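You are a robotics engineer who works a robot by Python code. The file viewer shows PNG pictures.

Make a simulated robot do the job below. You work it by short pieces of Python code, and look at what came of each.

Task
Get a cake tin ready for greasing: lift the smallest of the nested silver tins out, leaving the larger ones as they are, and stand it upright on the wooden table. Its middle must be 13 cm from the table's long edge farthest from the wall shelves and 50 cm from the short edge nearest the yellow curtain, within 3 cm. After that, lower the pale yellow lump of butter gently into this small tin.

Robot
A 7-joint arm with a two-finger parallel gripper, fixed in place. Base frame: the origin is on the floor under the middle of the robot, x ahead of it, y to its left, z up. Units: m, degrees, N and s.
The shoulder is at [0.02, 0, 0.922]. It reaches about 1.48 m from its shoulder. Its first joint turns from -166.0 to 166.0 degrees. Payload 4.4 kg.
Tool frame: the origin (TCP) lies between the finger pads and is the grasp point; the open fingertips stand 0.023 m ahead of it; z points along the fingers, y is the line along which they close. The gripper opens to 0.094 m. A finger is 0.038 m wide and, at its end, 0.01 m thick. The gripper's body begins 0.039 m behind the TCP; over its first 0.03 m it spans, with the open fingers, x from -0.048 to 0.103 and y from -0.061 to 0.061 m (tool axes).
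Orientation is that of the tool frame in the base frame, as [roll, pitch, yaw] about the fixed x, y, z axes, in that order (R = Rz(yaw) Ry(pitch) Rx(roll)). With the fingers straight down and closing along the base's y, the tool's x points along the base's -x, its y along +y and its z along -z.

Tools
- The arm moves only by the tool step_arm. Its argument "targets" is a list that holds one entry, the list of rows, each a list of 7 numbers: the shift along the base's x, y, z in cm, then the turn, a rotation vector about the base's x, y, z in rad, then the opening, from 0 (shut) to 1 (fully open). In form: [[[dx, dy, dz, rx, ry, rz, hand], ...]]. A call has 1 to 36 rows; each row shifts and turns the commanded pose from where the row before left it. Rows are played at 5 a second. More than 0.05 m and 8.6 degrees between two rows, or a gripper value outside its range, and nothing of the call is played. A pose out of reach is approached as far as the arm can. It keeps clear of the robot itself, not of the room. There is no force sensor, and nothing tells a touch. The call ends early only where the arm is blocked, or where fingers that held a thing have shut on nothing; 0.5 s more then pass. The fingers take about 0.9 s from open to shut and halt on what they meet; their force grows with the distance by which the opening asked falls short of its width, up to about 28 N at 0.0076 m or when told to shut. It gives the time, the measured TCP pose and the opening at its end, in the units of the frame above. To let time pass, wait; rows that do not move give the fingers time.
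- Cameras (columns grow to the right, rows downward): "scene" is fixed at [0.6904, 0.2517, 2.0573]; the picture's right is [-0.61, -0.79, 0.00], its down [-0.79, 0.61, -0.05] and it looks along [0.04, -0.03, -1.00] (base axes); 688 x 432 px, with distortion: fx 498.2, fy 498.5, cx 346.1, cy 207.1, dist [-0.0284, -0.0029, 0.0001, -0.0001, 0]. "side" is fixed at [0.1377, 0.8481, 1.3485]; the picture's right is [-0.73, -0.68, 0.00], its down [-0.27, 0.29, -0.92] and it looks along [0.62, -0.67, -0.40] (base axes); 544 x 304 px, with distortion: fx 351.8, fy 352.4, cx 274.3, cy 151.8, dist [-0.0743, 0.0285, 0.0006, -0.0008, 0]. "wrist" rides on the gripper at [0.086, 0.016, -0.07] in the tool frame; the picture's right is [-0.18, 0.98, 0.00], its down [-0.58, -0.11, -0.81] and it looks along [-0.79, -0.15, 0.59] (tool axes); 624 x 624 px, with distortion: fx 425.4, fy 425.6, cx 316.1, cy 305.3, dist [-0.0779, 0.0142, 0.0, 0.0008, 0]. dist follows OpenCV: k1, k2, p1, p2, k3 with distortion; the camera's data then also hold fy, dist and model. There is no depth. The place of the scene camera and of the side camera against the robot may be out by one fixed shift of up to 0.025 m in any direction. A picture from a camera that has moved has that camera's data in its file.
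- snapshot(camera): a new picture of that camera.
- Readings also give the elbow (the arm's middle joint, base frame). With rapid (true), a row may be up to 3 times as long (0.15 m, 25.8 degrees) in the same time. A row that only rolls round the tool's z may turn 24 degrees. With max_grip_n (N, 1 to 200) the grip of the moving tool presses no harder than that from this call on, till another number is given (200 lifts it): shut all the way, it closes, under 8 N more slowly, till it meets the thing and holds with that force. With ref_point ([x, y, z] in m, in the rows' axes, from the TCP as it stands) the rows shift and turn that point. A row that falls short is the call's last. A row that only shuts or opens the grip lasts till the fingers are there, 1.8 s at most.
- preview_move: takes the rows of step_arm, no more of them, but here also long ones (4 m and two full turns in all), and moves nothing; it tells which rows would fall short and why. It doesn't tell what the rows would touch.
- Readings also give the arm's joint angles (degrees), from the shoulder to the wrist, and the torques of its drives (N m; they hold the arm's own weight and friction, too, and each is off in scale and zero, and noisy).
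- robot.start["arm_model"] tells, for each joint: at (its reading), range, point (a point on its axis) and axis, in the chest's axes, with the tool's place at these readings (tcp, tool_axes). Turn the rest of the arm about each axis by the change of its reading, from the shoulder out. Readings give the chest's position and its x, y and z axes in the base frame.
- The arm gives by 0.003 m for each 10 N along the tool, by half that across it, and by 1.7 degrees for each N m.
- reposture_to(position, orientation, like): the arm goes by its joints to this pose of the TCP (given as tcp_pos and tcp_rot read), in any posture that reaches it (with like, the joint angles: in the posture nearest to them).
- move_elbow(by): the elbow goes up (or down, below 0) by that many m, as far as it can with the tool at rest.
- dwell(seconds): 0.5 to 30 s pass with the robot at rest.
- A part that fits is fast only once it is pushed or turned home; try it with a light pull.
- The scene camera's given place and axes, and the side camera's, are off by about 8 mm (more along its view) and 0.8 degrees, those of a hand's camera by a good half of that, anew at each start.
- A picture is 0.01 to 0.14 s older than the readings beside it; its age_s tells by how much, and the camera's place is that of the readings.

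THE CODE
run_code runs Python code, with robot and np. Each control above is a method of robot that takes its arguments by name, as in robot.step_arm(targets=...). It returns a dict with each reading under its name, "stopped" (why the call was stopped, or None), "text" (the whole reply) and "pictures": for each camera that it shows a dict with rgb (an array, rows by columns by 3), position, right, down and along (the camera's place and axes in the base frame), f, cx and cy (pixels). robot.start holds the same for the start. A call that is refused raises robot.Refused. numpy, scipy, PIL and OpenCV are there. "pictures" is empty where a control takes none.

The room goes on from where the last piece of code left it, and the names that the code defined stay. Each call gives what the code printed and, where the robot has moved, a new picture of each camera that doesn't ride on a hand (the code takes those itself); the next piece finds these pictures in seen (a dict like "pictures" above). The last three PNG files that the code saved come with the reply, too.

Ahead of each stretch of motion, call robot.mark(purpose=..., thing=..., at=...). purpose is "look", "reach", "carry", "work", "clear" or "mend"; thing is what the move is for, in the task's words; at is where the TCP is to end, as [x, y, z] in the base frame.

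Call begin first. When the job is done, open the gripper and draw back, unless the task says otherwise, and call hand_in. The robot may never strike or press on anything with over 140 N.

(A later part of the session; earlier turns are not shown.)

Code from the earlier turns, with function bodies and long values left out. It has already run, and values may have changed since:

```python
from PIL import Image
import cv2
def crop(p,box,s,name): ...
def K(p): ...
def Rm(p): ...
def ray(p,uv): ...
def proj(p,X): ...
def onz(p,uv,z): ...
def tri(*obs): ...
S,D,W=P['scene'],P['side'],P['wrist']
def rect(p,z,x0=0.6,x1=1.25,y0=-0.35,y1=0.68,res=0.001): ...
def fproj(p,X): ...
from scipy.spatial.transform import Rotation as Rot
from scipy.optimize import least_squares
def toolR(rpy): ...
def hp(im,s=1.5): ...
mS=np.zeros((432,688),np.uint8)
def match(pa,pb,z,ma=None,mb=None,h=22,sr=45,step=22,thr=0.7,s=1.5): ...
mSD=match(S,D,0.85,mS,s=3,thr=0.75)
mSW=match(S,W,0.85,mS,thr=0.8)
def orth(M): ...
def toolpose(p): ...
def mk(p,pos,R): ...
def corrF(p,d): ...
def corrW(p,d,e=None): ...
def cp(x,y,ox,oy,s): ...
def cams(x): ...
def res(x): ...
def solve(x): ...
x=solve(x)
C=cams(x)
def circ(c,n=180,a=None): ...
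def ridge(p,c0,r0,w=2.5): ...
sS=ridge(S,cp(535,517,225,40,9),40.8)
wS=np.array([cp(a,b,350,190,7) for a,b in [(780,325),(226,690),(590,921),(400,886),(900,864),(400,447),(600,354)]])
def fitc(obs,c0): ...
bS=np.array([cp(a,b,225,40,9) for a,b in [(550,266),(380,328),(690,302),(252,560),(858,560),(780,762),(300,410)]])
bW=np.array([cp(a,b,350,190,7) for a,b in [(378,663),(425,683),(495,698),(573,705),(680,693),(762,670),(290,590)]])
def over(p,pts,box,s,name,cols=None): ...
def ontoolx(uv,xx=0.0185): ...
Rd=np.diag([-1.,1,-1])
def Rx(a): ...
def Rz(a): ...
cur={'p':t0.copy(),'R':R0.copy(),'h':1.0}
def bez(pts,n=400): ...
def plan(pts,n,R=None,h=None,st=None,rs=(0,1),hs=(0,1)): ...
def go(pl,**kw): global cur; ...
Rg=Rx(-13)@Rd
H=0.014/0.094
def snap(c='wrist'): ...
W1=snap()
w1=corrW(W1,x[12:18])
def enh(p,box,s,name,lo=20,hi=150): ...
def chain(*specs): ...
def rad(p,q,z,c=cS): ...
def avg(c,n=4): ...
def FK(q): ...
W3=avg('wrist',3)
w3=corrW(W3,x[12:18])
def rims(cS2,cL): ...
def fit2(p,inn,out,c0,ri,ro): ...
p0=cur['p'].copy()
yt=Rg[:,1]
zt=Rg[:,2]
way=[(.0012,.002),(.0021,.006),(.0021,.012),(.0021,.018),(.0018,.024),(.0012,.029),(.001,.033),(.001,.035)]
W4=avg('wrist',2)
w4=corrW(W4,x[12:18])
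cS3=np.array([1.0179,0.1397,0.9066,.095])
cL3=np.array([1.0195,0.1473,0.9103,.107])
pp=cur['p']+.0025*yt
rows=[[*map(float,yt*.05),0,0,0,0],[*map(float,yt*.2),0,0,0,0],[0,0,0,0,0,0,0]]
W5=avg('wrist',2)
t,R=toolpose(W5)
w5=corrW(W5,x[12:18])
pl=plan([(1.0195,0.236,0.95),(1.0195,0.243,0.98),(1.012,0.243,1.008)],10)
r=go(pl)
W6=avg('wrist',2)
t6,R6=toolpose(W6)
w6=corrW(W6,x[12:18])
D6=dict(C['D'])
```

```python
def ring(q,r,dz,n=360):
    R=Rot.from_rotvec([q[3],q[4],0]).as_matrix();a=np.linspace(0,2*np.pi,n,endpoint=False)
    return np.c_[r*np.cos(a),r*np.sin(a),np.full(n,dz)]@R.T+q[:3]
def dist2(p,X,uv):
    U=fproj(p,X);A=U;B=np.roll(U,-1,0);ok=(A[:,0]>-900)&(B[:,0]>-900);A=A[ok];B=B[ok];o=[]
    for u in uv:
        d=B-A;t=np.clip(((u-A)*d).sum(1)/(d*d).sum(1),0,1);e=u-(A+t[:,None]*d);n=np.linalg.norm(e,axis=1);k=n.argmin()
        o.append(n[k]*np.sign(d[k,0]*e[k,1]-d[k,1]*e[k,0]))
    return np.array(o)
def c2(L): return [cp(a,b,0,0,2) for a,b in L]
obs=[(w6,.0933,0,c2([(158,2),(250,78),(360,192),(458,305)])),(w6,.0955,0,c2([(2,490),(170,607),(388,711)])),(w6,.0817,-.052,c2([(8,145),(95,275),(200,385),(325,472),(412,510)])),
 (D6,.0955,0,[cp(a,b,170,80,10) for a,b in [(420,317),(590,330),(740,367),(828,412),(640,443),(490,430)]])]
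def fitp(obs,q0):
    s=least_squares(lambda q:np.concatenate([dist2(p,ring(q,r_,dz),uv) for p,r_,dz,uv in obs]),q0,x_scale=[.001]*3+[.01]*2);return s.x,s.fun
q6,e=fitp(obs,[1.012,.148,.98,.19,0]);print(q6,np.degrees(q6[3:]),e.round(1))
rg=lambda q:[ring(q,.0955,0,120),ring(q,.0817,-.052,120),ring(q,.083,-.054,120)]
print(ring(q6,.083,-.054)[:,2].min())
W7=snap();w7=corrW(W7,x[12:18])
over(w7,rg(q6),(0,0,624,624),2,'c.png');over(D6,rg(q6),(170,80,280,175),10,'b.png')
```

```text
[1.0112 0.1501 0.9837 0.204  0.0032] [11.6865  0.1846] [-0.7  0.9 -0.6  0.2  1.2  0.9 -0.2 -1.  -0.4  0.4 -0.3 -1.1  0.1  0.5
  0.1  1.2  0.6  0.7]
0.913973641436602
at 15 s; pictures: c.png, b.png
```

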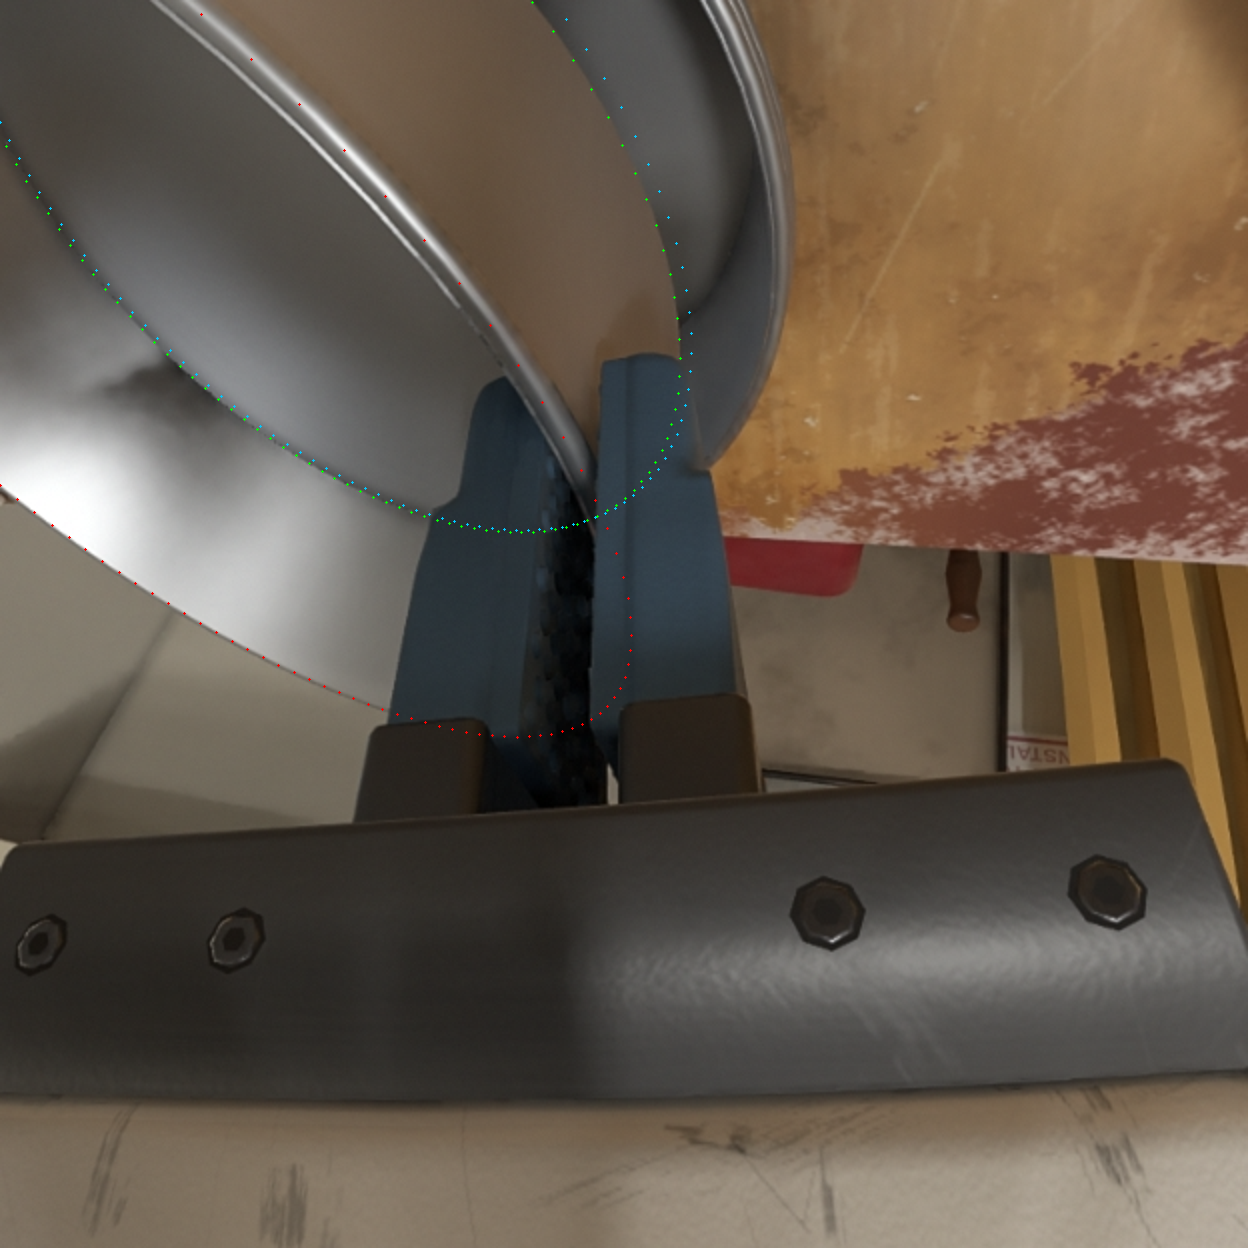

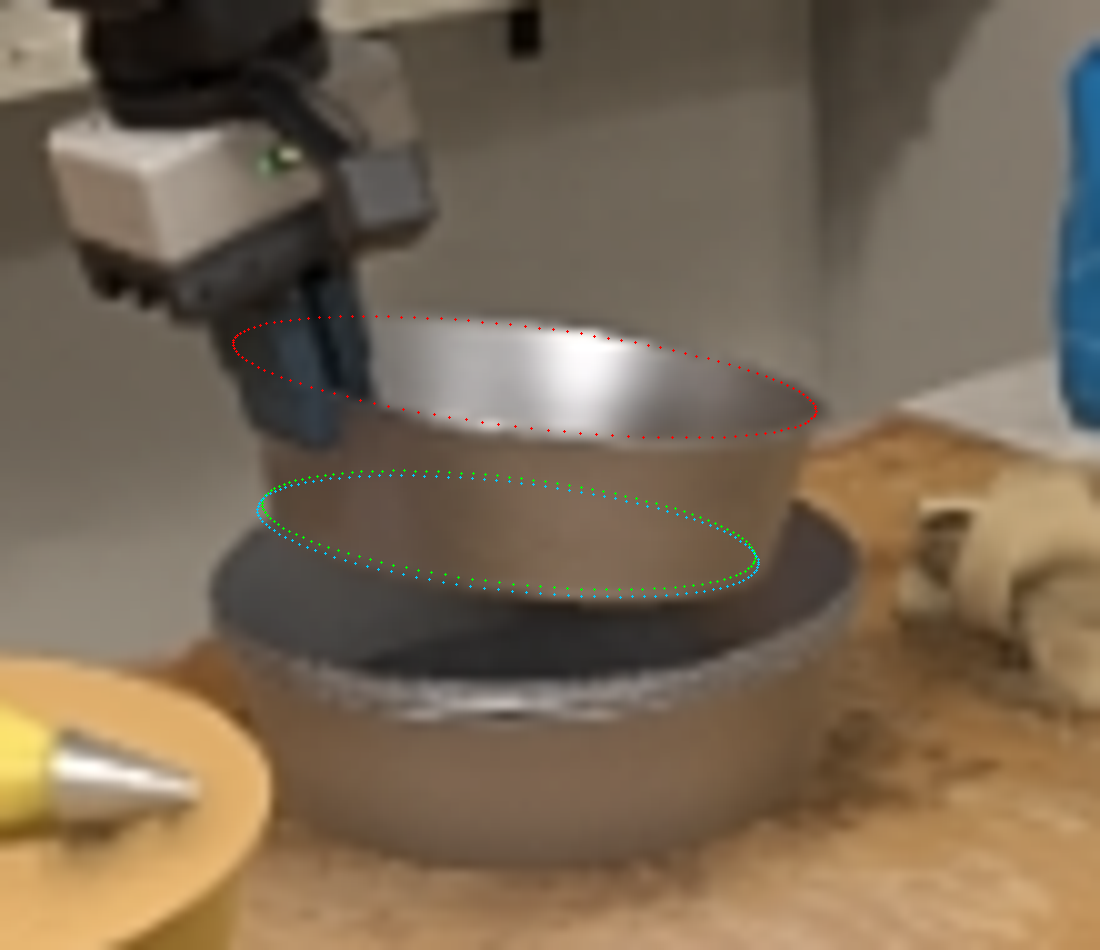

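```python
def pm(poly):
    m=np.zeros((624,624),np.uint8);cv2.fillPoly(m,[(np.array(poly)/2).astype(np.int32)],1);return m
m1=pm([(230,0),(375,0),(365,250),(425,430),(370,590),(185,585),(60,430),(215,450),(230,320),(310,240)])
m3=pm([(730,0),(1247,0),(1247,690),(790,650),(805,380)])
m6=pm([(765,0),(1247,0),(1247,555),(730,530),(725,475),(800,300)])
z=x[21]
n1=match(C[0],w1,z,None,m1,h=12,sr=8,step=10,thr=.75,s=1.2)
n1s=match(C['S'],w1,z,mS,m1,h=14,sr=8,step=12,thr=.75)
n3=match(C['S'],w3,z,mS,m3,h=16,sr=8,step=16,thr=.75)
n6=match(C['S'],w6,z,mS,m6,h=16,sr=8,step=16,thr=.75)
n36=match(w3,w6,z,m3,m6,h=14,sr=8,step=14,thr=.8,s=1)
for n in (n1,n1s,n3,n6,n36): print(len(n),np.median([k[3][2:] for k in n],0))
WV=[W,W1,W3,W6]
pairs=[('S','D',mSD,0.0015),('S',0,mSW,0.0008),(0,1,n1,.001),('S',1,n1s,.001),('S',2,n3,.001),('S',3,n6,.001),(2,3,n36,.0006)]
xold=x.copy();x=solve(np.r_[x,np.zeros(18)]);C=cams(x)
im,_=rect(C['S'],x[21]);g=im.astype(float)
for j in (120,400,700,950):
    col=g[585:605,j-10:j+10,0].mean(1);print('near edge x',1.25-(585.5+np.diff(col).argmin())*.001)
for i in (70,450,580):
    row=g[i-10:i+10,60:90].mean((0,2));print('left edge y',.68-(60.5+np.diff(row).argmax())*.001)
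```

```text
72 [ 1.2 -2.2]
numpy/_core/fromnumeric.py:3860: RuntimeWarning: Mean of empty slice.
  return _methods._mean(a, axis=axis, dtype=dtype,
numpy/_core/_methods.py:144: RuntimeWarning: invalid value encountered in scalar divide
  ret = ret.dtype.type(ret / rcount)
0 nan
34 [2.6 0. ]
48 [-2.8 -0.6]
50 [-5.15 -0.7 ]
Traceback (most recent call last):
  File "code6", line 41, in solve
    s=least_squares(res,x,x_scale=0.005);cov=np.linalg.inv(s.jac.T@s.jac);sd=np.sqrt(np.diag(cov))
  File "code6", line 30, in res
    r.append(((onz(c[a],[k[0] for k in m],z)-onz(c[b],[k[1] for k in m],z))[:,:2]/sg).ravel())
               ~~~^^^^^^^^^^^^^^^^^^^^^^^^^^
  File "code2", line 17, in onz
    d=ray(p,uv); o=np.array(p['position'])
  File "code2", line 8, in ray
    n=cv2.undistortPoints(np.array(uv,float).reshape(-1,1,2),K(p),np.array(p['dist'],float)).reshape(-1,2)
      ~~~~~~~~~~~~~~~~~~~^^^^^^^^^^^^^^^^^^^^^^^^^^^^^^^^^^^^^^^^^^^^^^^^^^^^^^^^^^^^^^^^^^^
cv2.error: OpenCV(4.12.0) /io/opencv/modules/calib3d/src/undistort.dispatch.cpp:347: error: (-215:Assertion failed) CV_IS_MAT(_src) && CV_IS_MAT(_dst) && (_src->rows == 1 || _src->cols == 1) && (_dst->rows == 1 || _dst->cols == 1) && _src->cols + _src->rows - 1 == _dst->rows + _dst->cols - 1 && (CV_MAT_TYPE(_src->type) == CV_32FC2 || CV_MAT_TYPE(_src->type) == CV_64FC2) && (CV_MAT_TYPE(_dst->type) == CV_32FC2 || CV_MAT_TYPE(_dst->type) == CV_64FC2) in function 'cvUndistortPointsInternal'
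at 15 s; pictures: none, as the robot has not moved
```

```python
pairs=[p for p in pairs if len(p[2])]
x=solve(np.r_[xold,np.zeros(18)]);C=cams(x)
im,_=rect(C['S'],x[21]);g=im.astype(float)
for j in (120,400,700,950):
    col=g[585:605,j-10:j+10,0].mean(1);print('near edge x',1.25-(585.5+np.diff(col).argmin())*.001)
for i in (70,450,580):
    row=g[i-10:i+10,60:90].mean((0,2));print('left edge y',.68-(60.5+np.diff(row).argmax())*.001)
print(fitc([(C['S'],sS),(C[0],wS)],[1.02,.14,.91,.09]),fitc([(C['S'],bS),(C[0],bW)],[1.02,.14,.85,.08]))
```

```text
cost 107.48342213820293 1337
S [-0.0007 -0.0029  0.0035 -0.0248  0.0026  0.0008]
D [-0.0002  0.0034 -0.0049 -0.0102  0.0004 -0.0058]
W [-0.0027  0.0036  0.0058  0.0004 -0.0048  0.0019] [0.0006 0.0003 0.0007 0.0012 0.0013 0.0016]
shift [-0.0039  0.0019 -0.0058] z 0.8389363724335802 0.0008156039378344682 finger [-0.0006  0.0002 -0.0001]
[[-0.     -0.     -0.0002  0.     -0.0002 -0.0006]
 [ 0.0002  0.0001  0.0001 -0.0001 -0.0002  0.0005]
 [ 0.0012  0.0001  0.0008  0.0002 -0.0004 -0.0001]
 [-0.0012 -0.0001 -0.0007 -0.0002  0.0009  0.0001]]
near edge x 0.6555
near edge x 0.6545
near edge x 0.6545
near edge x 0.6545
left edge y 0.6075
left edge y 0.6075
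left edge y 0.6085
(array([1.0216, 0.1459, 0.9056, 0.0955]), np.float64(0.4450192065871295)) (array([1.0226, 0.1449, 0.8523, 0.0821]), np.float64(0.41966850420401164))
at 15 s; pictures: none, as the robot has not moved
```

```python
TZ=0.8393;goal=np.array([0.7845,0.1078,TZ+0.054])
Rp=Rx(-24)@Rd
off=Rx(-11)@(q6[:3]-t6);pe=goal-off;print(pe)
robot.mark(purpose='carry',thing='smallest silver tin',at=[float(v) for v in pe])
pl=plan([(1.0,0.235,1.05),(0.80,0.205,1.05),(pe[0],pe[1],1.02),pe+[0,0,.008]],17,Rp,rs=(0,.2))
Rr=cur['R']
for row,p_ in zip(pl[0],pl[2][1:]):
    Rr=Rot.from_rotvec(row[3:6]).as_matrix()@Rr
    B=(ring(q6,.083,-.054)-t6)@(Rr@Rg.T).T+p_
    Lr=circ([1.0195,.144,.912,.109]);d=np.linalg.norm(B[:,None]-Lr[None],axis=2).min()
    print(p_,round(B[:,2].min(),4),round(d,4),round(np.linalg.norm(row[:3]),2),round(np.degrees(row[3]),1))
r=go(pl)
W8=avg('wrist',2);t8,R8=toolpose(W8);print(t8,FK(r['joint angles']));w8=corrW(W8,x[12:18])
q8=np.r_[t8+off,np.radians(.7),0]
D8=dict(C['D']);D8['rgb']=avg('side')['rgb']
over(w8,rg(q8),(0,0,624,624),2,'c.png');over(D8,rg(q8),(190,105,320,205),9,'b.png')
```

```text
[0.786  0.2041 0.9006]
[1.011  0.2425 1.0105] 0.9166 0.0249 0.27 -0.5
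[1.006  0.2408 1.0167] 0.9268 0.0281 0.81 -1.4
[0.9949 0.2381 1.0235] 0.9403 0.033 1.33 -2.3
[0.9783 0.2347 1.0294] 0.9554 0.044 1.8 -3.1
[0.9571 0.2308 1.0339] 0.9713 0.0593 2.2 -3.8
[0.9322 0.2264 1.0365] 0.9742 0.0622 2.54 -0.1
[0.9048 0.2219 1.0369] 0.9746 0.0626 2.78 -0.0
[0.8759 0.2172 1.0343] 0.972 0.0602 2.93 -0.0
[0.8472 0.2128 1.0277] 0.9654 0.0539 2.98 -0.0
[0.8211 0.2089 1.0151] 0.9528 0.043 2.92 -0.0
[0.8018 0.2061 0.9955] 0.9332 0.0373 2.77 -0.0
[0.7917 0.2048 0.9724] 0.9101 0.0402 2.53 -0.0
[0.7877 0.2042 0.9507] 0.8884 0.0496 2.2 -0.0
[0.7864 0.2041 0.9328] 0.8705 0.0609 1.8 -0.0
[0.7861 0.2041 0.9195] 0.8572 0.0707 1.33 -0.0
[0.786  0.2041 0.9113] 0.849 0.0772 0.82 -0.0
[0.786  0.2041 0.9086] 0.8463 0.0794 0.28 -0.0
clock: 18.3
tcp_pos: [0.7874, 0.2044, 0.9094]
tcp_rot: [-156.3, 0.0, -180.0]
finger_gap: 0.0054
joint angles: [-19.7, 15.7, 23.2, 96.4, -27.1, 56.3, 37.1]
joint torques: [1.82, -51.72, -40.48, -20.79, -0.62, 0.67, 0.43]
elbow: [0.3408, 0.112, 1.4821]
joints allow a turn about the tool's z of: [130.0, -210.0]
chest position: [-0.001, -0.0014, 0.9232]
chest axes: [[1.0, 0.0, 0.0], [0.0, 1.0, 0.0], [0.0, 0.0, 1.0]]
aim [0.786  0.2041 0.9086]
[0.7871 0.2037 0.9093] [0.7877 0.2037 0.9086]
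at 18 s; pictures: scene, side, c.png, b.png
```

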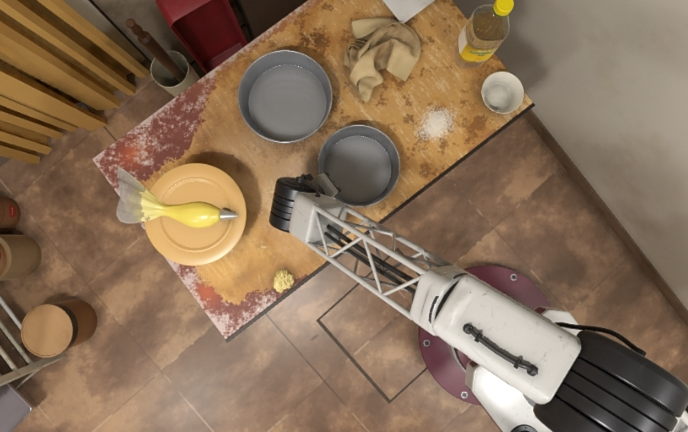

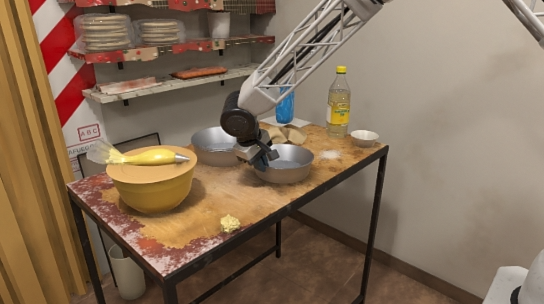

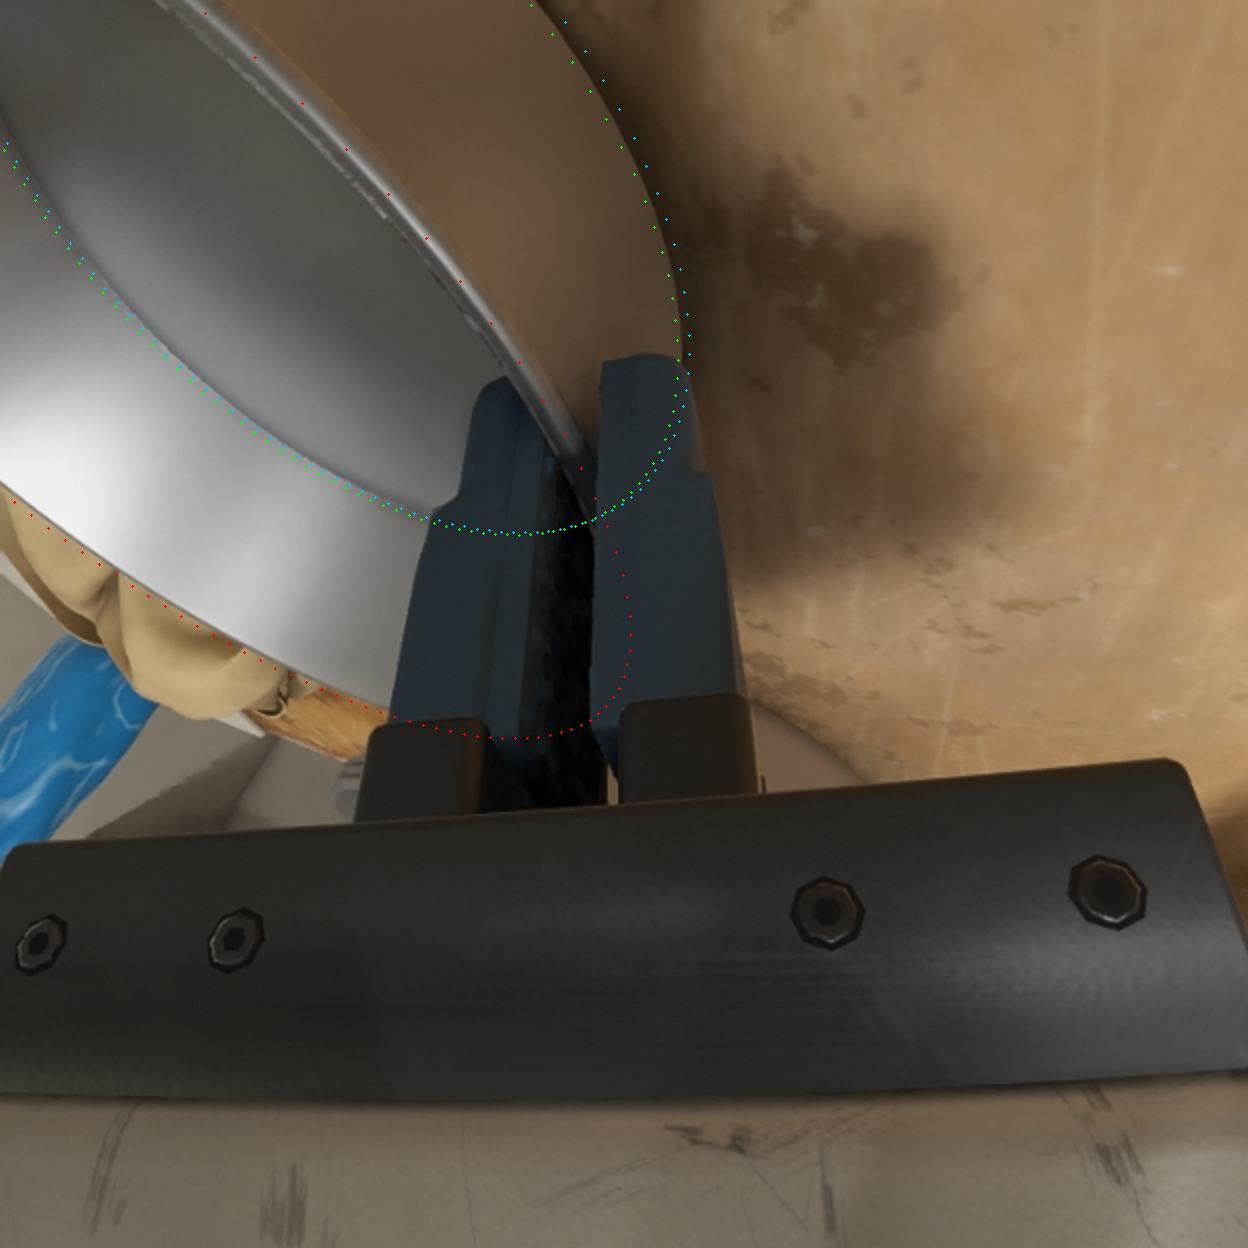

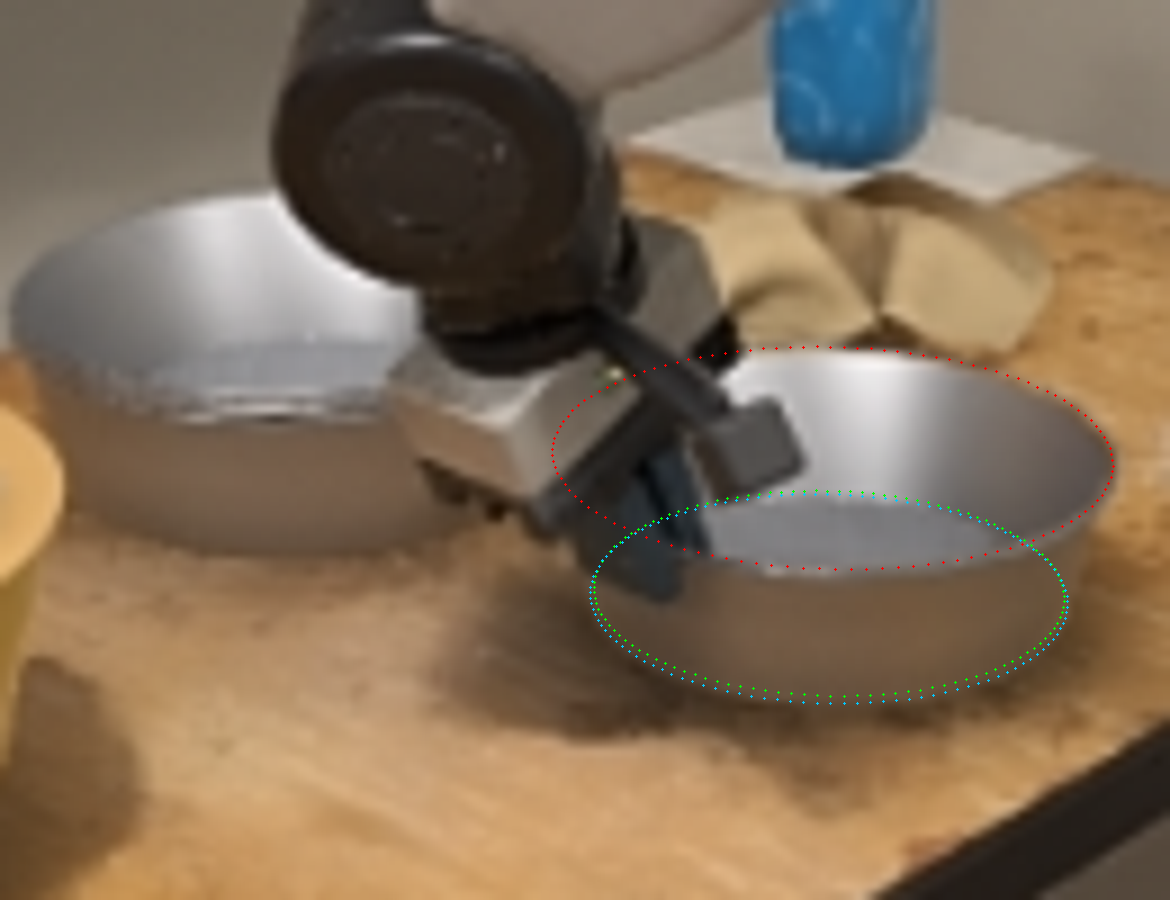

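```python
r=go(plan([pe+[-.001,0,-.001]],4))
W9=snap();t9,R9=toolpose(W9);print(t9,FK(r['joint angles']));w9=corrW(W9,x[12:18])
over(w9,rg(np.r_[t9[:2]+off[:2],TZ+.054,0,0]),(0,0,624,624),2,'c.png')
S9=dict(C['S']);S9['rgb']=avg('scene')['rgb'];D9=dict(C['D']);D9['rgb']=avg('side')['rgb']
print(tri((S9,(283.2,280.5)),(D9,(229.7,223))))
im,_=rect(S9,.86,.63,.74,.36,.47,.00015);Image.fromarray(im).save('a.png')
crop(D9,(205,200,255,245),16,'b.png')
```

```text
clock: 19.4
tcp_pos: [0.7864, 0.2061, 0.9035]
tcp_rot: [-155.9, 0.1, -179.9]
finger_gap: 0.0053
joint angles: [-19.9, 15.8, 23.4, 96.5, -27.6, 55.9, 37.8]
joint torques: [3.34, -42.85, -33.72, -16.07, 0.08, 0.22, 0.55]
elbow: [0.3428, 0.1179, 1.4804]
joints allow a turn about the tool's z of: [130.0, -210.0]
chest position: [-0.001, -0.0014, 0.9232]
chest axes: [[1.0, 0.0, 0.0001], [0.0, 1.0, 0.0], [-0.0001, 0.0, 1.0]]
aim [0.785  0.2041 0.8996]
[0.786  0.2053 0.9036] [0.7866 0.2054 0.9041]
(array([0.6812, 0.4113, 0.8532]), [array([0.1, 0. ]), array([-0.1, -0. ])])
at 19 s; pictures: scene, side, c.png, a.png, b.png
```

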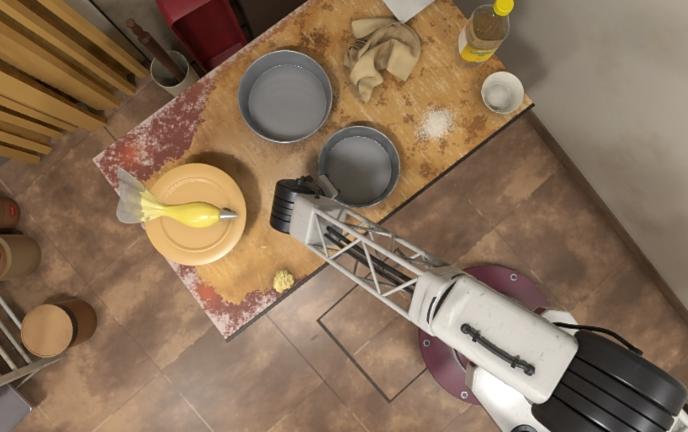

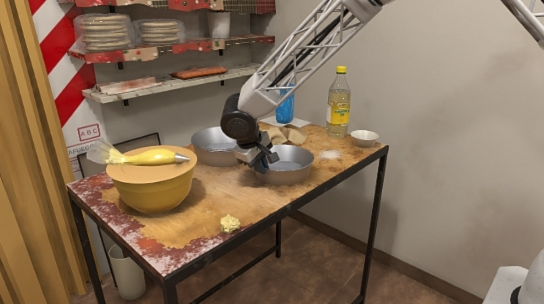

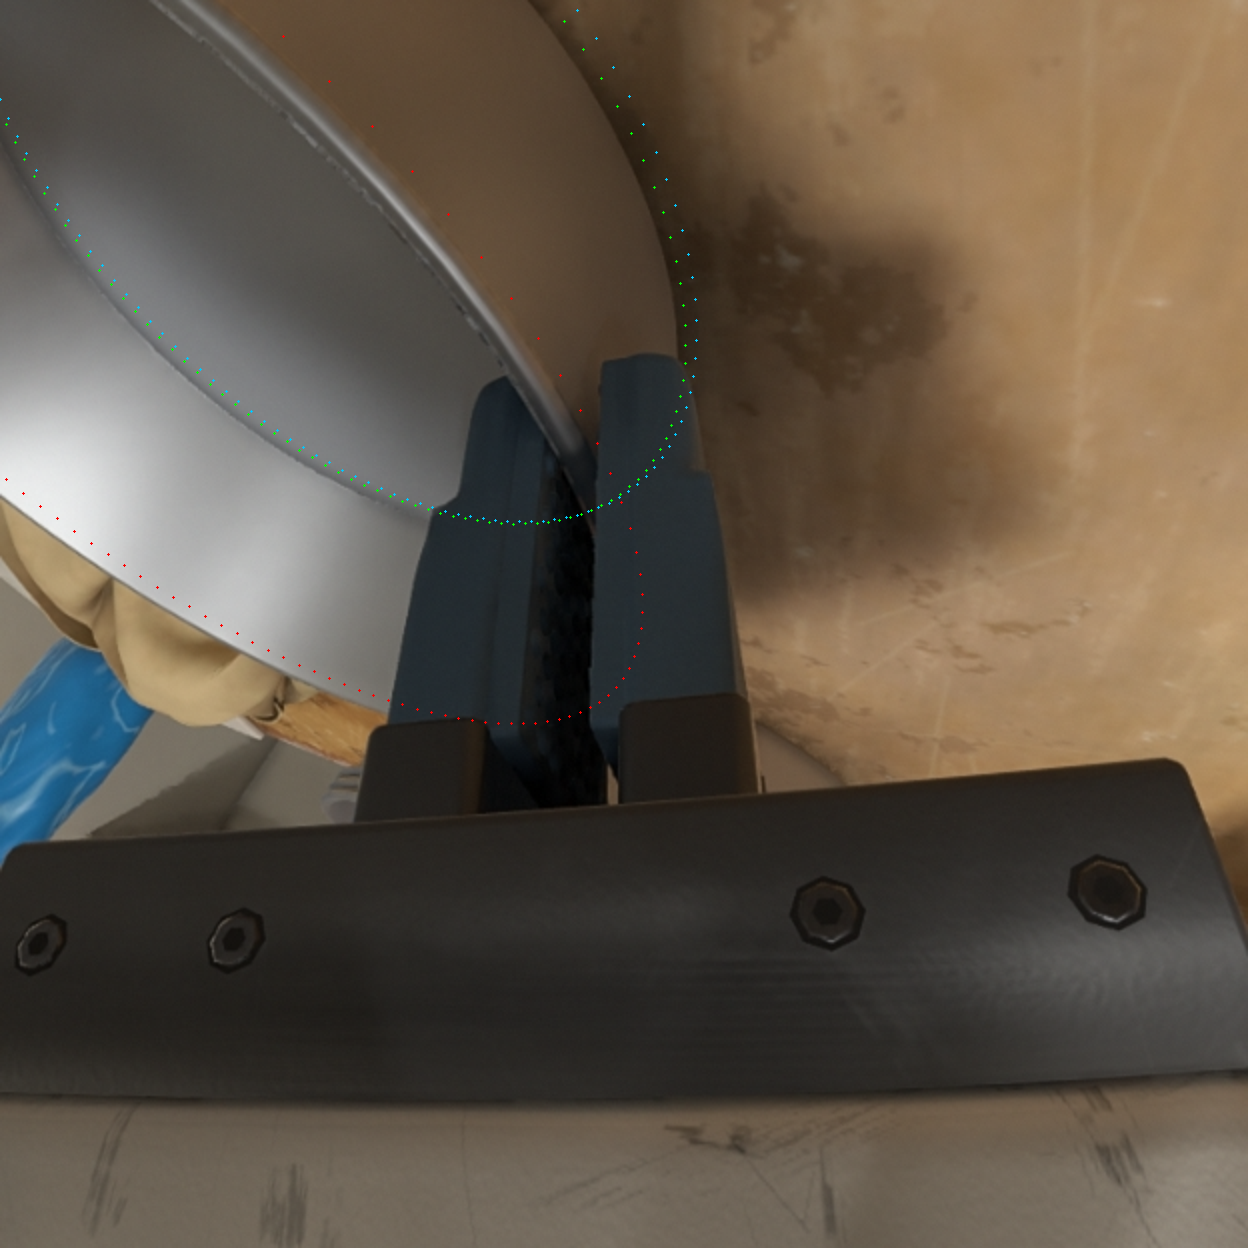

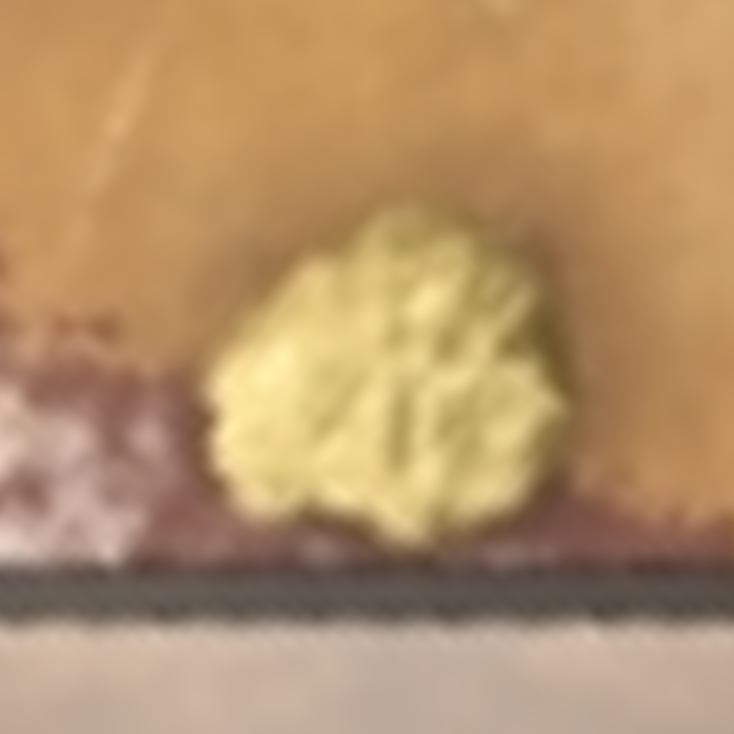

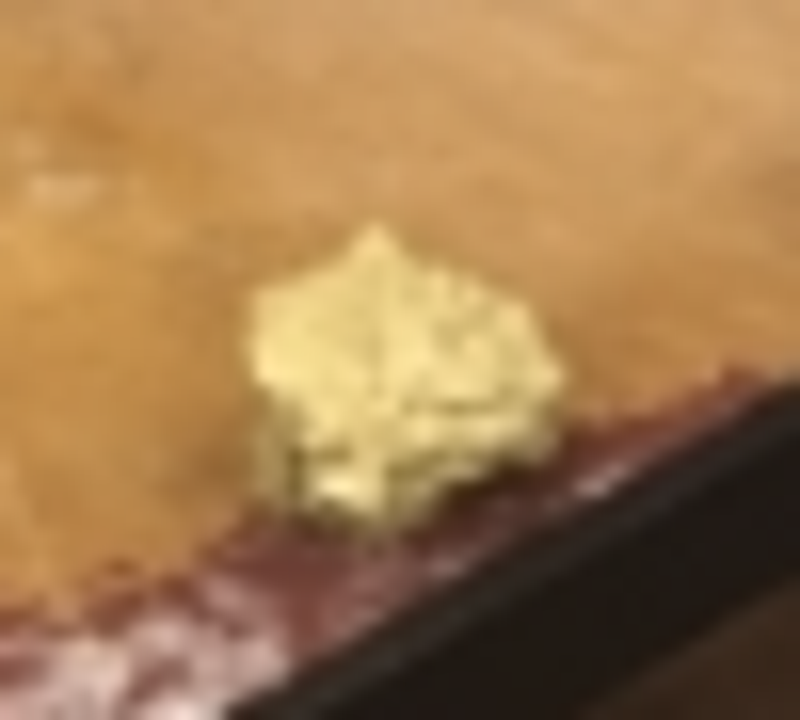

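```python
robot.mark(purpose='clear',thing='smallest silver tin',at=[0.78,0.225,0.95])
h1=0.35
rows=[[0,0,.4,0,0,0,0.2],[0,0,0,0,0,0,h1]]
st={'p':cur['p']+[0,0,.004],'R':cur['R'],'h':h1}
r2,st2,PP=plan([(0.785,0.232,0.99),(0.685,0.30,1.01),(0.678,0.41,0.99),(0.68,0.412,0.925)],14,Rd,0.85,st=st,rs=(.15,.8),hs=(.35,.8))
print(PP)
robot.mark(purpose='clear',thing='smallest silver tin',at=[float(v) for v in st['p']])
r=go((rows,st))
robot.mark(purpose='reach',thing='lump of butter',at=[0.682,0.412,0.868])
r=go((r2,st2))
W10=avg('wrist',2);t10,R10=toolpose(W10);w10=corrW(W10,x[12:18])
over(w10,[circ([.682,.412,.855,.026],60)],(0,0,624,624),2,'c.png')
S10=dict(C['S']);S10['rgb']=avg('scene')['rgb']
over(S10,[circ([.7845,.1078,.896,.0955],90),circ([1.0213,.146,.910,.1085],90)],(225,40,425,220),6,'a.png')
```

```text
[[0.785  0.2041 0.9036]
 [0.785  0.2053 0.9072]
 [0.784  0.2093 0.9176]
 [0.7801 0.2171 0.9333]
 [0.7712 0.23   0.9514]
 [0.757  0.2485 0.968 ]
 [0.7395 0.2721 0.9803]
 [0.7212 0.2995 0.9871]
 [0.7049 0.3289 0.9876]
 [0.6924 0.3577 0.982 ]
 [0.6843 0.3827 0.9707]
 [0.6806 0.4005 0.9553]
 [0.6798 0.4093 0.9397]
 [0.6799 0.4117 0.9288]
 [0.68   0.412  0.925 ]]
clock: 20.3
tcp_pos: [0.7853, 0.2047, 0.9037]
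tcp_rot: [-155.9, 0.1, -179.9]
finger_gap: 0.0327
joint angles: [-19.9, 15.7, 23.5, 96.6, -27.6, 55.9, 37.8]
joint torques: [1.8, -50.89, -40.05, -20.93, -0.41, 0.73, 0.5]
elbow: [0.3458, 0.118, 1.4776]
joints allow a turn about the tool's z of: [130.0, -210.0]
chest position: [-0.001, -0.0014, 0.9232]
chest axes: [[1.0, 0.0, 0.0], [0.0, 1.0, 0.0], [0.0, 0.0, 1.0]]
aim [0.785  0.2041 0.9036]
clock: 23.5
tcp_pos: [0.6806, 0.4125, 0.9239]
tcp_rot: [-179.8, 0.1, -179.8]
finger_gap: 0.0786
joint angles: [-32.1, 10.9, 24.2, 99.3, -0.4, 45.7, 32.2]
joint torques: [1.31, -47.08, -38.94, -20.34, -0.06, 0.32, 0.46]
elbow: [0.2737, 0.1594, 1.5034]
joints allow a turn about the tool's z of: [140.0, -200.0]
chest position: [-0.001, -0.0014, 0.9232]
chest axes: [[1.0, 0.0, 0.0], [0.0, 1.0, 0.0], [0.0, 0.0, 1.0]]
aim [0.68  0.412 0.925]
at 24 s; pictures: scene, side, c.png, a.png
```

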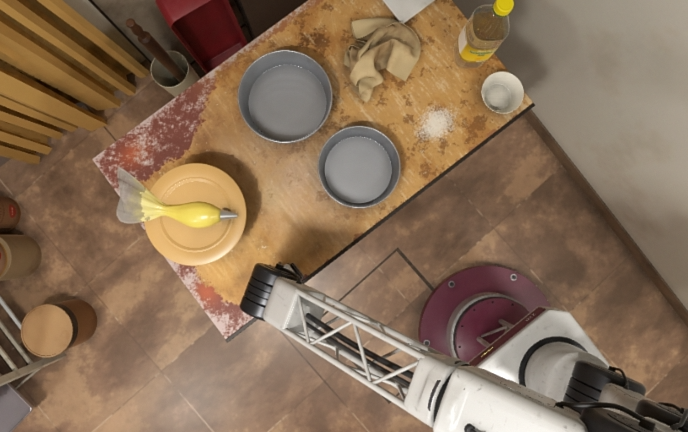

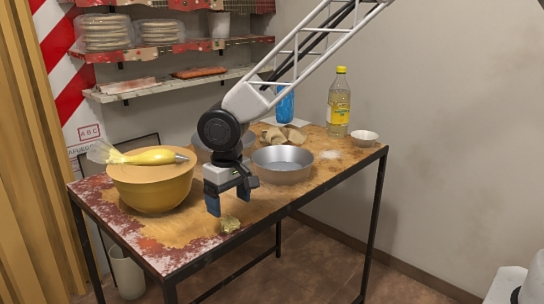

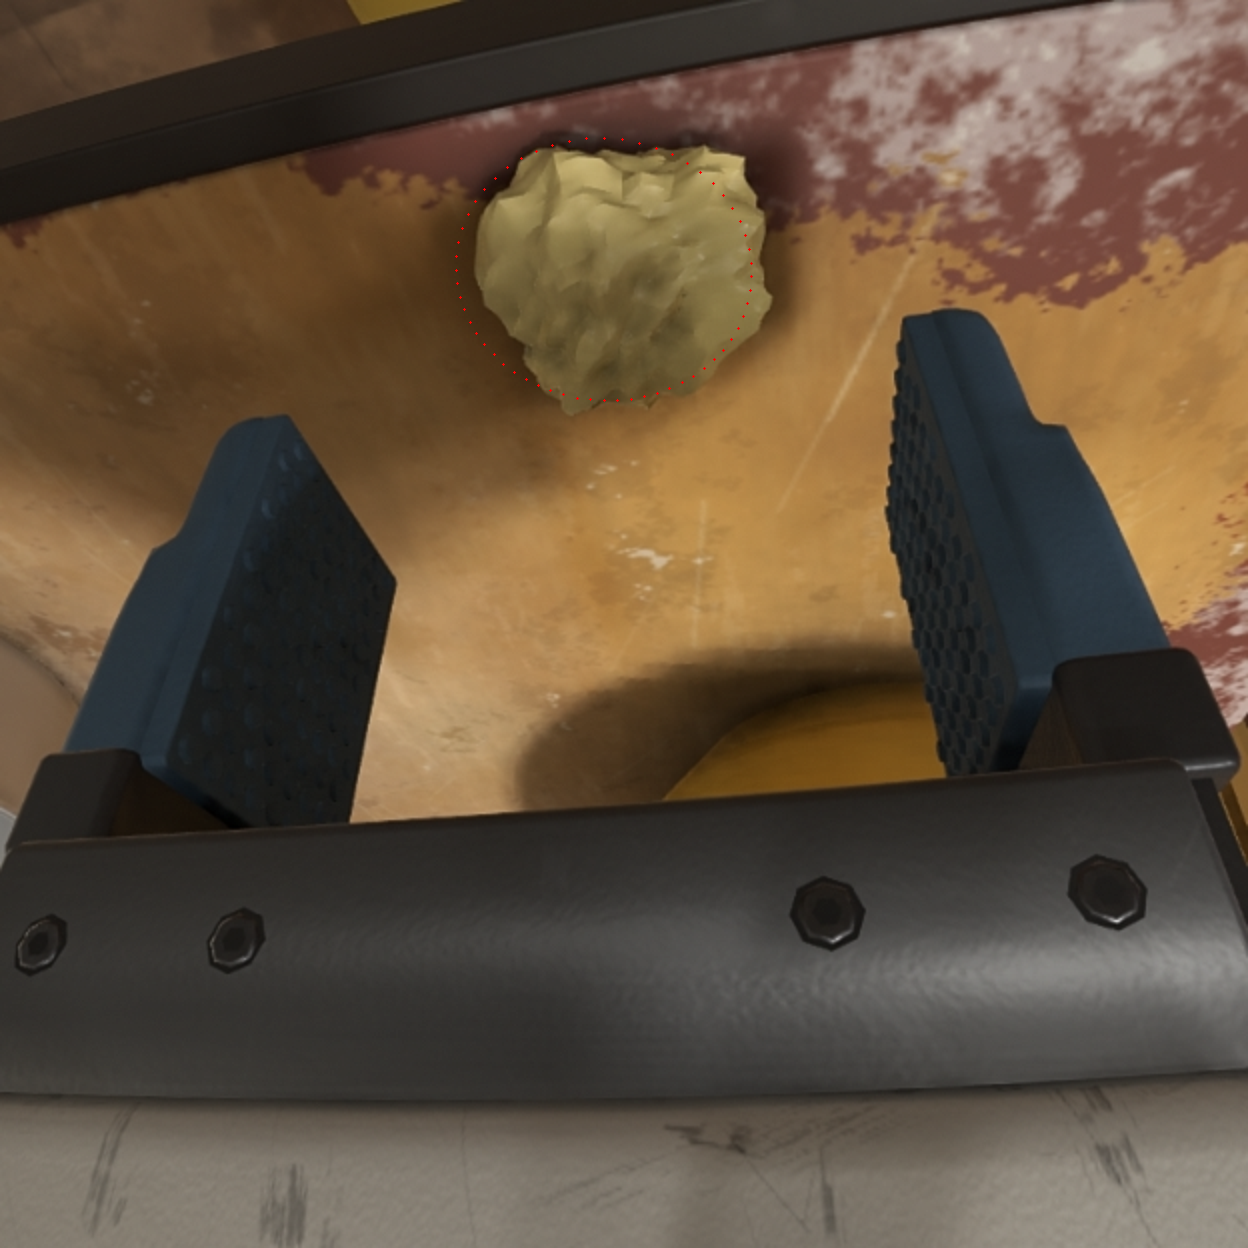

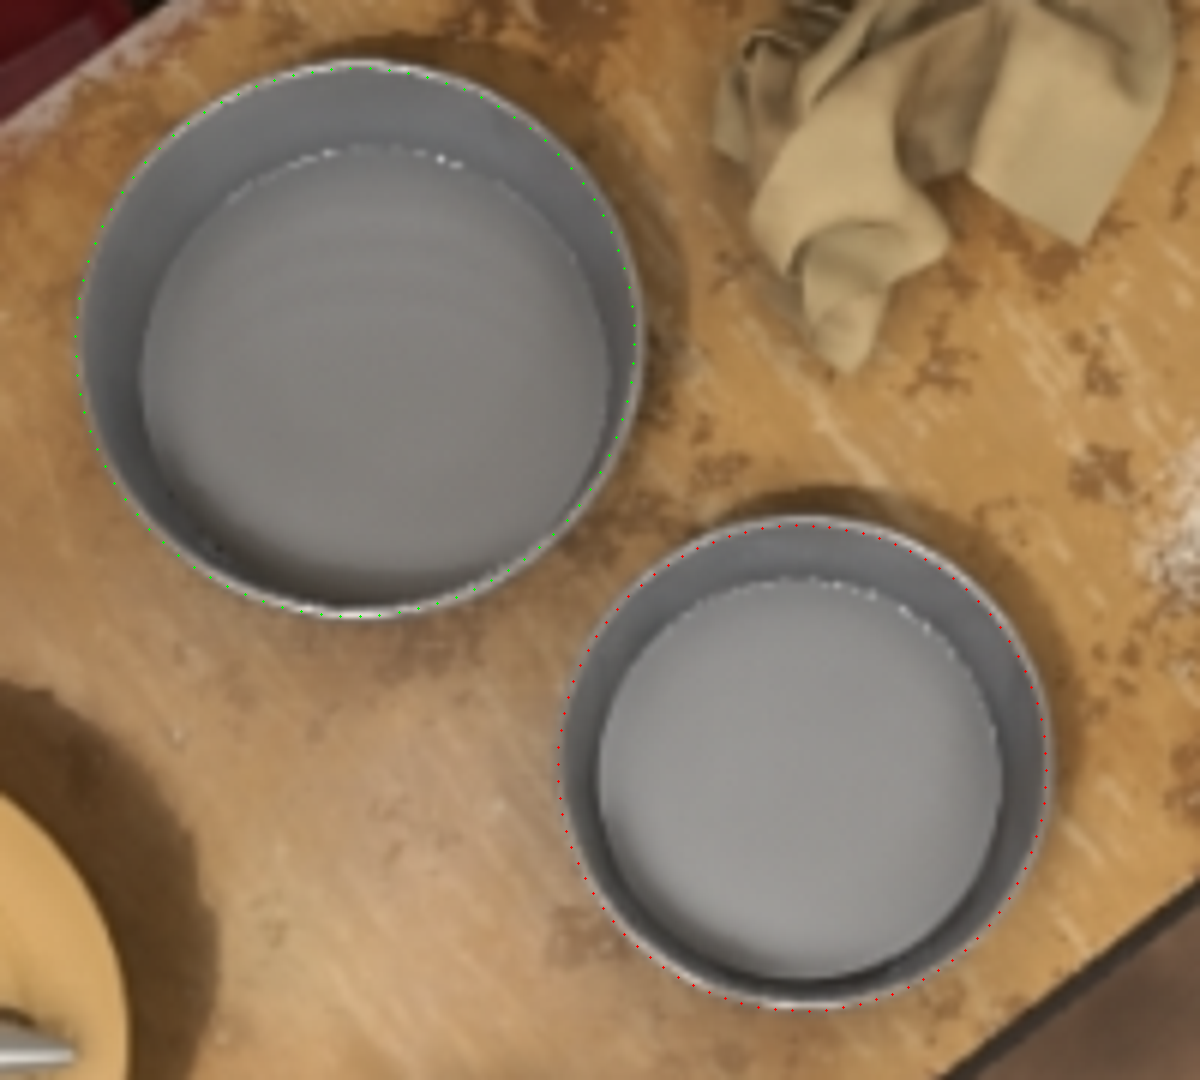

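```python
ol=onz(w10,c2([(476,260),(485,210),(500,320),(772,298),(765,225),(745,157),(570,413),(545,149)]),.854);print(ol)
yc=(ol[:,1].min()+ol[:,1].max())/2;print(yc)
pg=np.array([0.681,yc,0.868])
robot.mark(purpose='reach',thing='lump of butter',at=[float(v) for v in pg])
rows,st,_=plan([pg],6)
rows+=[[0,0,0,0,0,0,0]];st['h']=0
r=go((rows,st),max_grip_n=6)
W11=snap();w11=corrW(W11,x[12:18]);print(FK(r['joint angles']))
over(w11,[],(0,0,624,624),2,'c.png')
```

```text
[[0.6733 0.391  0.854 ]
 [0.6648 0.3954 0.854 ]
 [0.6859 0.3914 0.854 ]
 [0.6903 0.4411 0.854 ]
 [0.6759 0.4408 0.854 ]
 [0.6638 0.4385 0.854 ]
 [0.7101 0.3988 0.854 ]
 [0.6569 0.4078 0.854 ]]
0.416062121153728
clock: 27.7
tcp_pos: [0.6807, 0.4163, 0.8685]
tcp_rot: [-179.8, 0.1, -179.8]
finger_gap: 0.0441
joint angles: [-32.3, 13.5, 26.1, 98.8, -0.4, 41.6, 32.4]
joint torques: [2.1, -49.76, -40.36, -20.04, -0.07, 0.33, 0.55]
elbow: [0.3011, 0.1774, 1.4786]
joints allow a turn about the tool's z of: [140.0, -200.0]
chest position: [-0.001, -0.0014, 0.9232]
chest axes: [[1.0, 0.0, 0.0], [0.0, 1.0, 0.0], [0.0, 0.0, 1.0]]
aim [0.681  0.4161 0.868 ]
[0.6822 0.4177 0.8688]
at 28 s; pictures: scene, side, c.png
```

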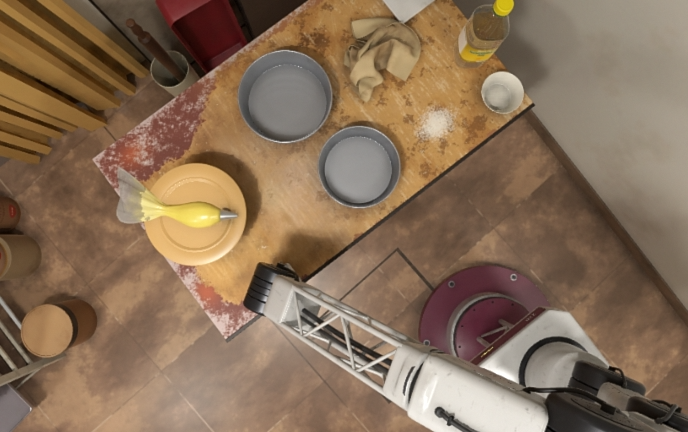

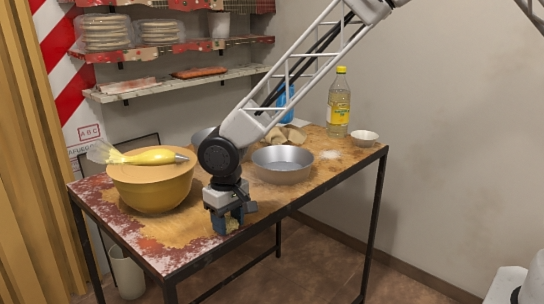

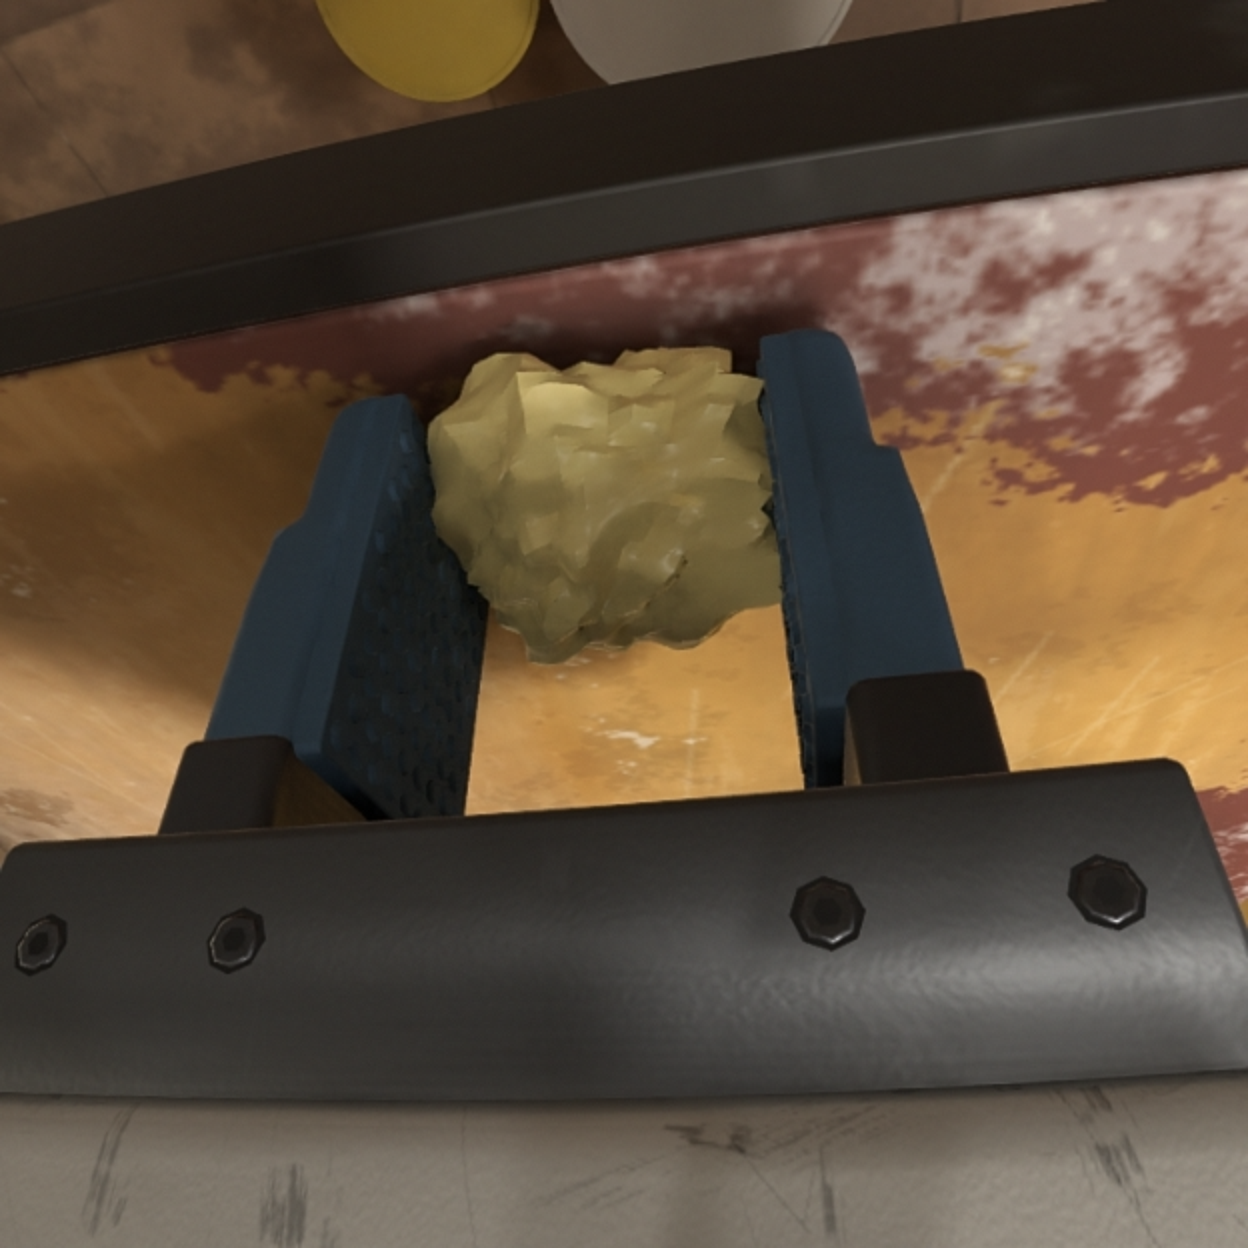

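```python
pb=np.array([0.786,0.107,0.8715])
robot.mark(purpose='carry',thing='lump of butter',at=[float(v) for v in pb])
rows,st,PP=plan([(0.69,0.416,1.01),(0.76,0.27,1.0),(0.786,0.095,1.04),pb+[0,0,.006]],17)
print(np.c_[PP[1:],np.linalg.norm(np.array(rows)[:,:3],axis=1)])
rows[-1][2]-=.2
rows+=[[0,0,-.25,0,0,0,0],[0,0,-.15,0,0,0,0]];st['p']=pb
r=go((rows,st))
W12=snap();w12=corrW(W12,x[12:18]);print(FK(r['joint angles']),toolpose(W12)[0])
over(w12,[circ([.7853,.1065,.8435,.082])],(0,0,624,624),2,'c.png')
```

```text
[[0.6813 0.416  0.872  0.3996]
 [0.6823 0.4153 0.8838 1.1849]
 [0.685  0.4122 0.9026 1.9284]
 [0.6905 0.4032 0.9264 2.603 ]
 [0.6997 0.3849 0.9509 3.188 ]
 [0.7119 0.3569 0.9712 3.6716]
 [0.7254 0.3218 0.9857 4.0323]
 [0.739  0.2824 0.9943 4.2533]
 [0.7519 0.2412 0.9974 4.3275]
 [0.7634 0.2004 0.9942 4.2523]
 [0.773  0.1628 0.9835 4.0285]
 [0.78   0.1328 0.9637 3.6617]
 [0.7839 0.115  0.9376 3.1801]
 [0.7854 0.108  0.9126 2.6025]
 [0.7859 0.1065 0.8933 1.9288]
 [0.786  0.1067 0.8815 1.185 ]
 [0.786  0.107  0.8775 0.3996]]
clock: 32.2
tcp_pos: [0.786, 0.1072, 0.8731]
tcp_rot: [179.8, -0.1, 179.8]
finger_gap: 0.0393
joint angles: [-7.9, 12.2, 27.1, 99.2, 0.4, 41.6, 7.8]
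joint torques: [1.99, -48.8, -39.32, -20.4, -0.17, 0.32, 0.65]
elbow: [0.3378, 0.0454, 1.4821]
joints allow a turn about the tool's z of: [160.0, -180.0]
chest position: [-0.001, -0.0014, 0.9232]
chest axes: [[1.0, 0.0, 0.0], [0.0, 1.0, 0.0], [0.0, 0.0, 1.0]]
aim [0.786  0.107  0.8715]
[0.7857 0.1071 0.871 ] [0.786  0.107  0.8723]
at 32 s; pictures: scene, side, c.png
```

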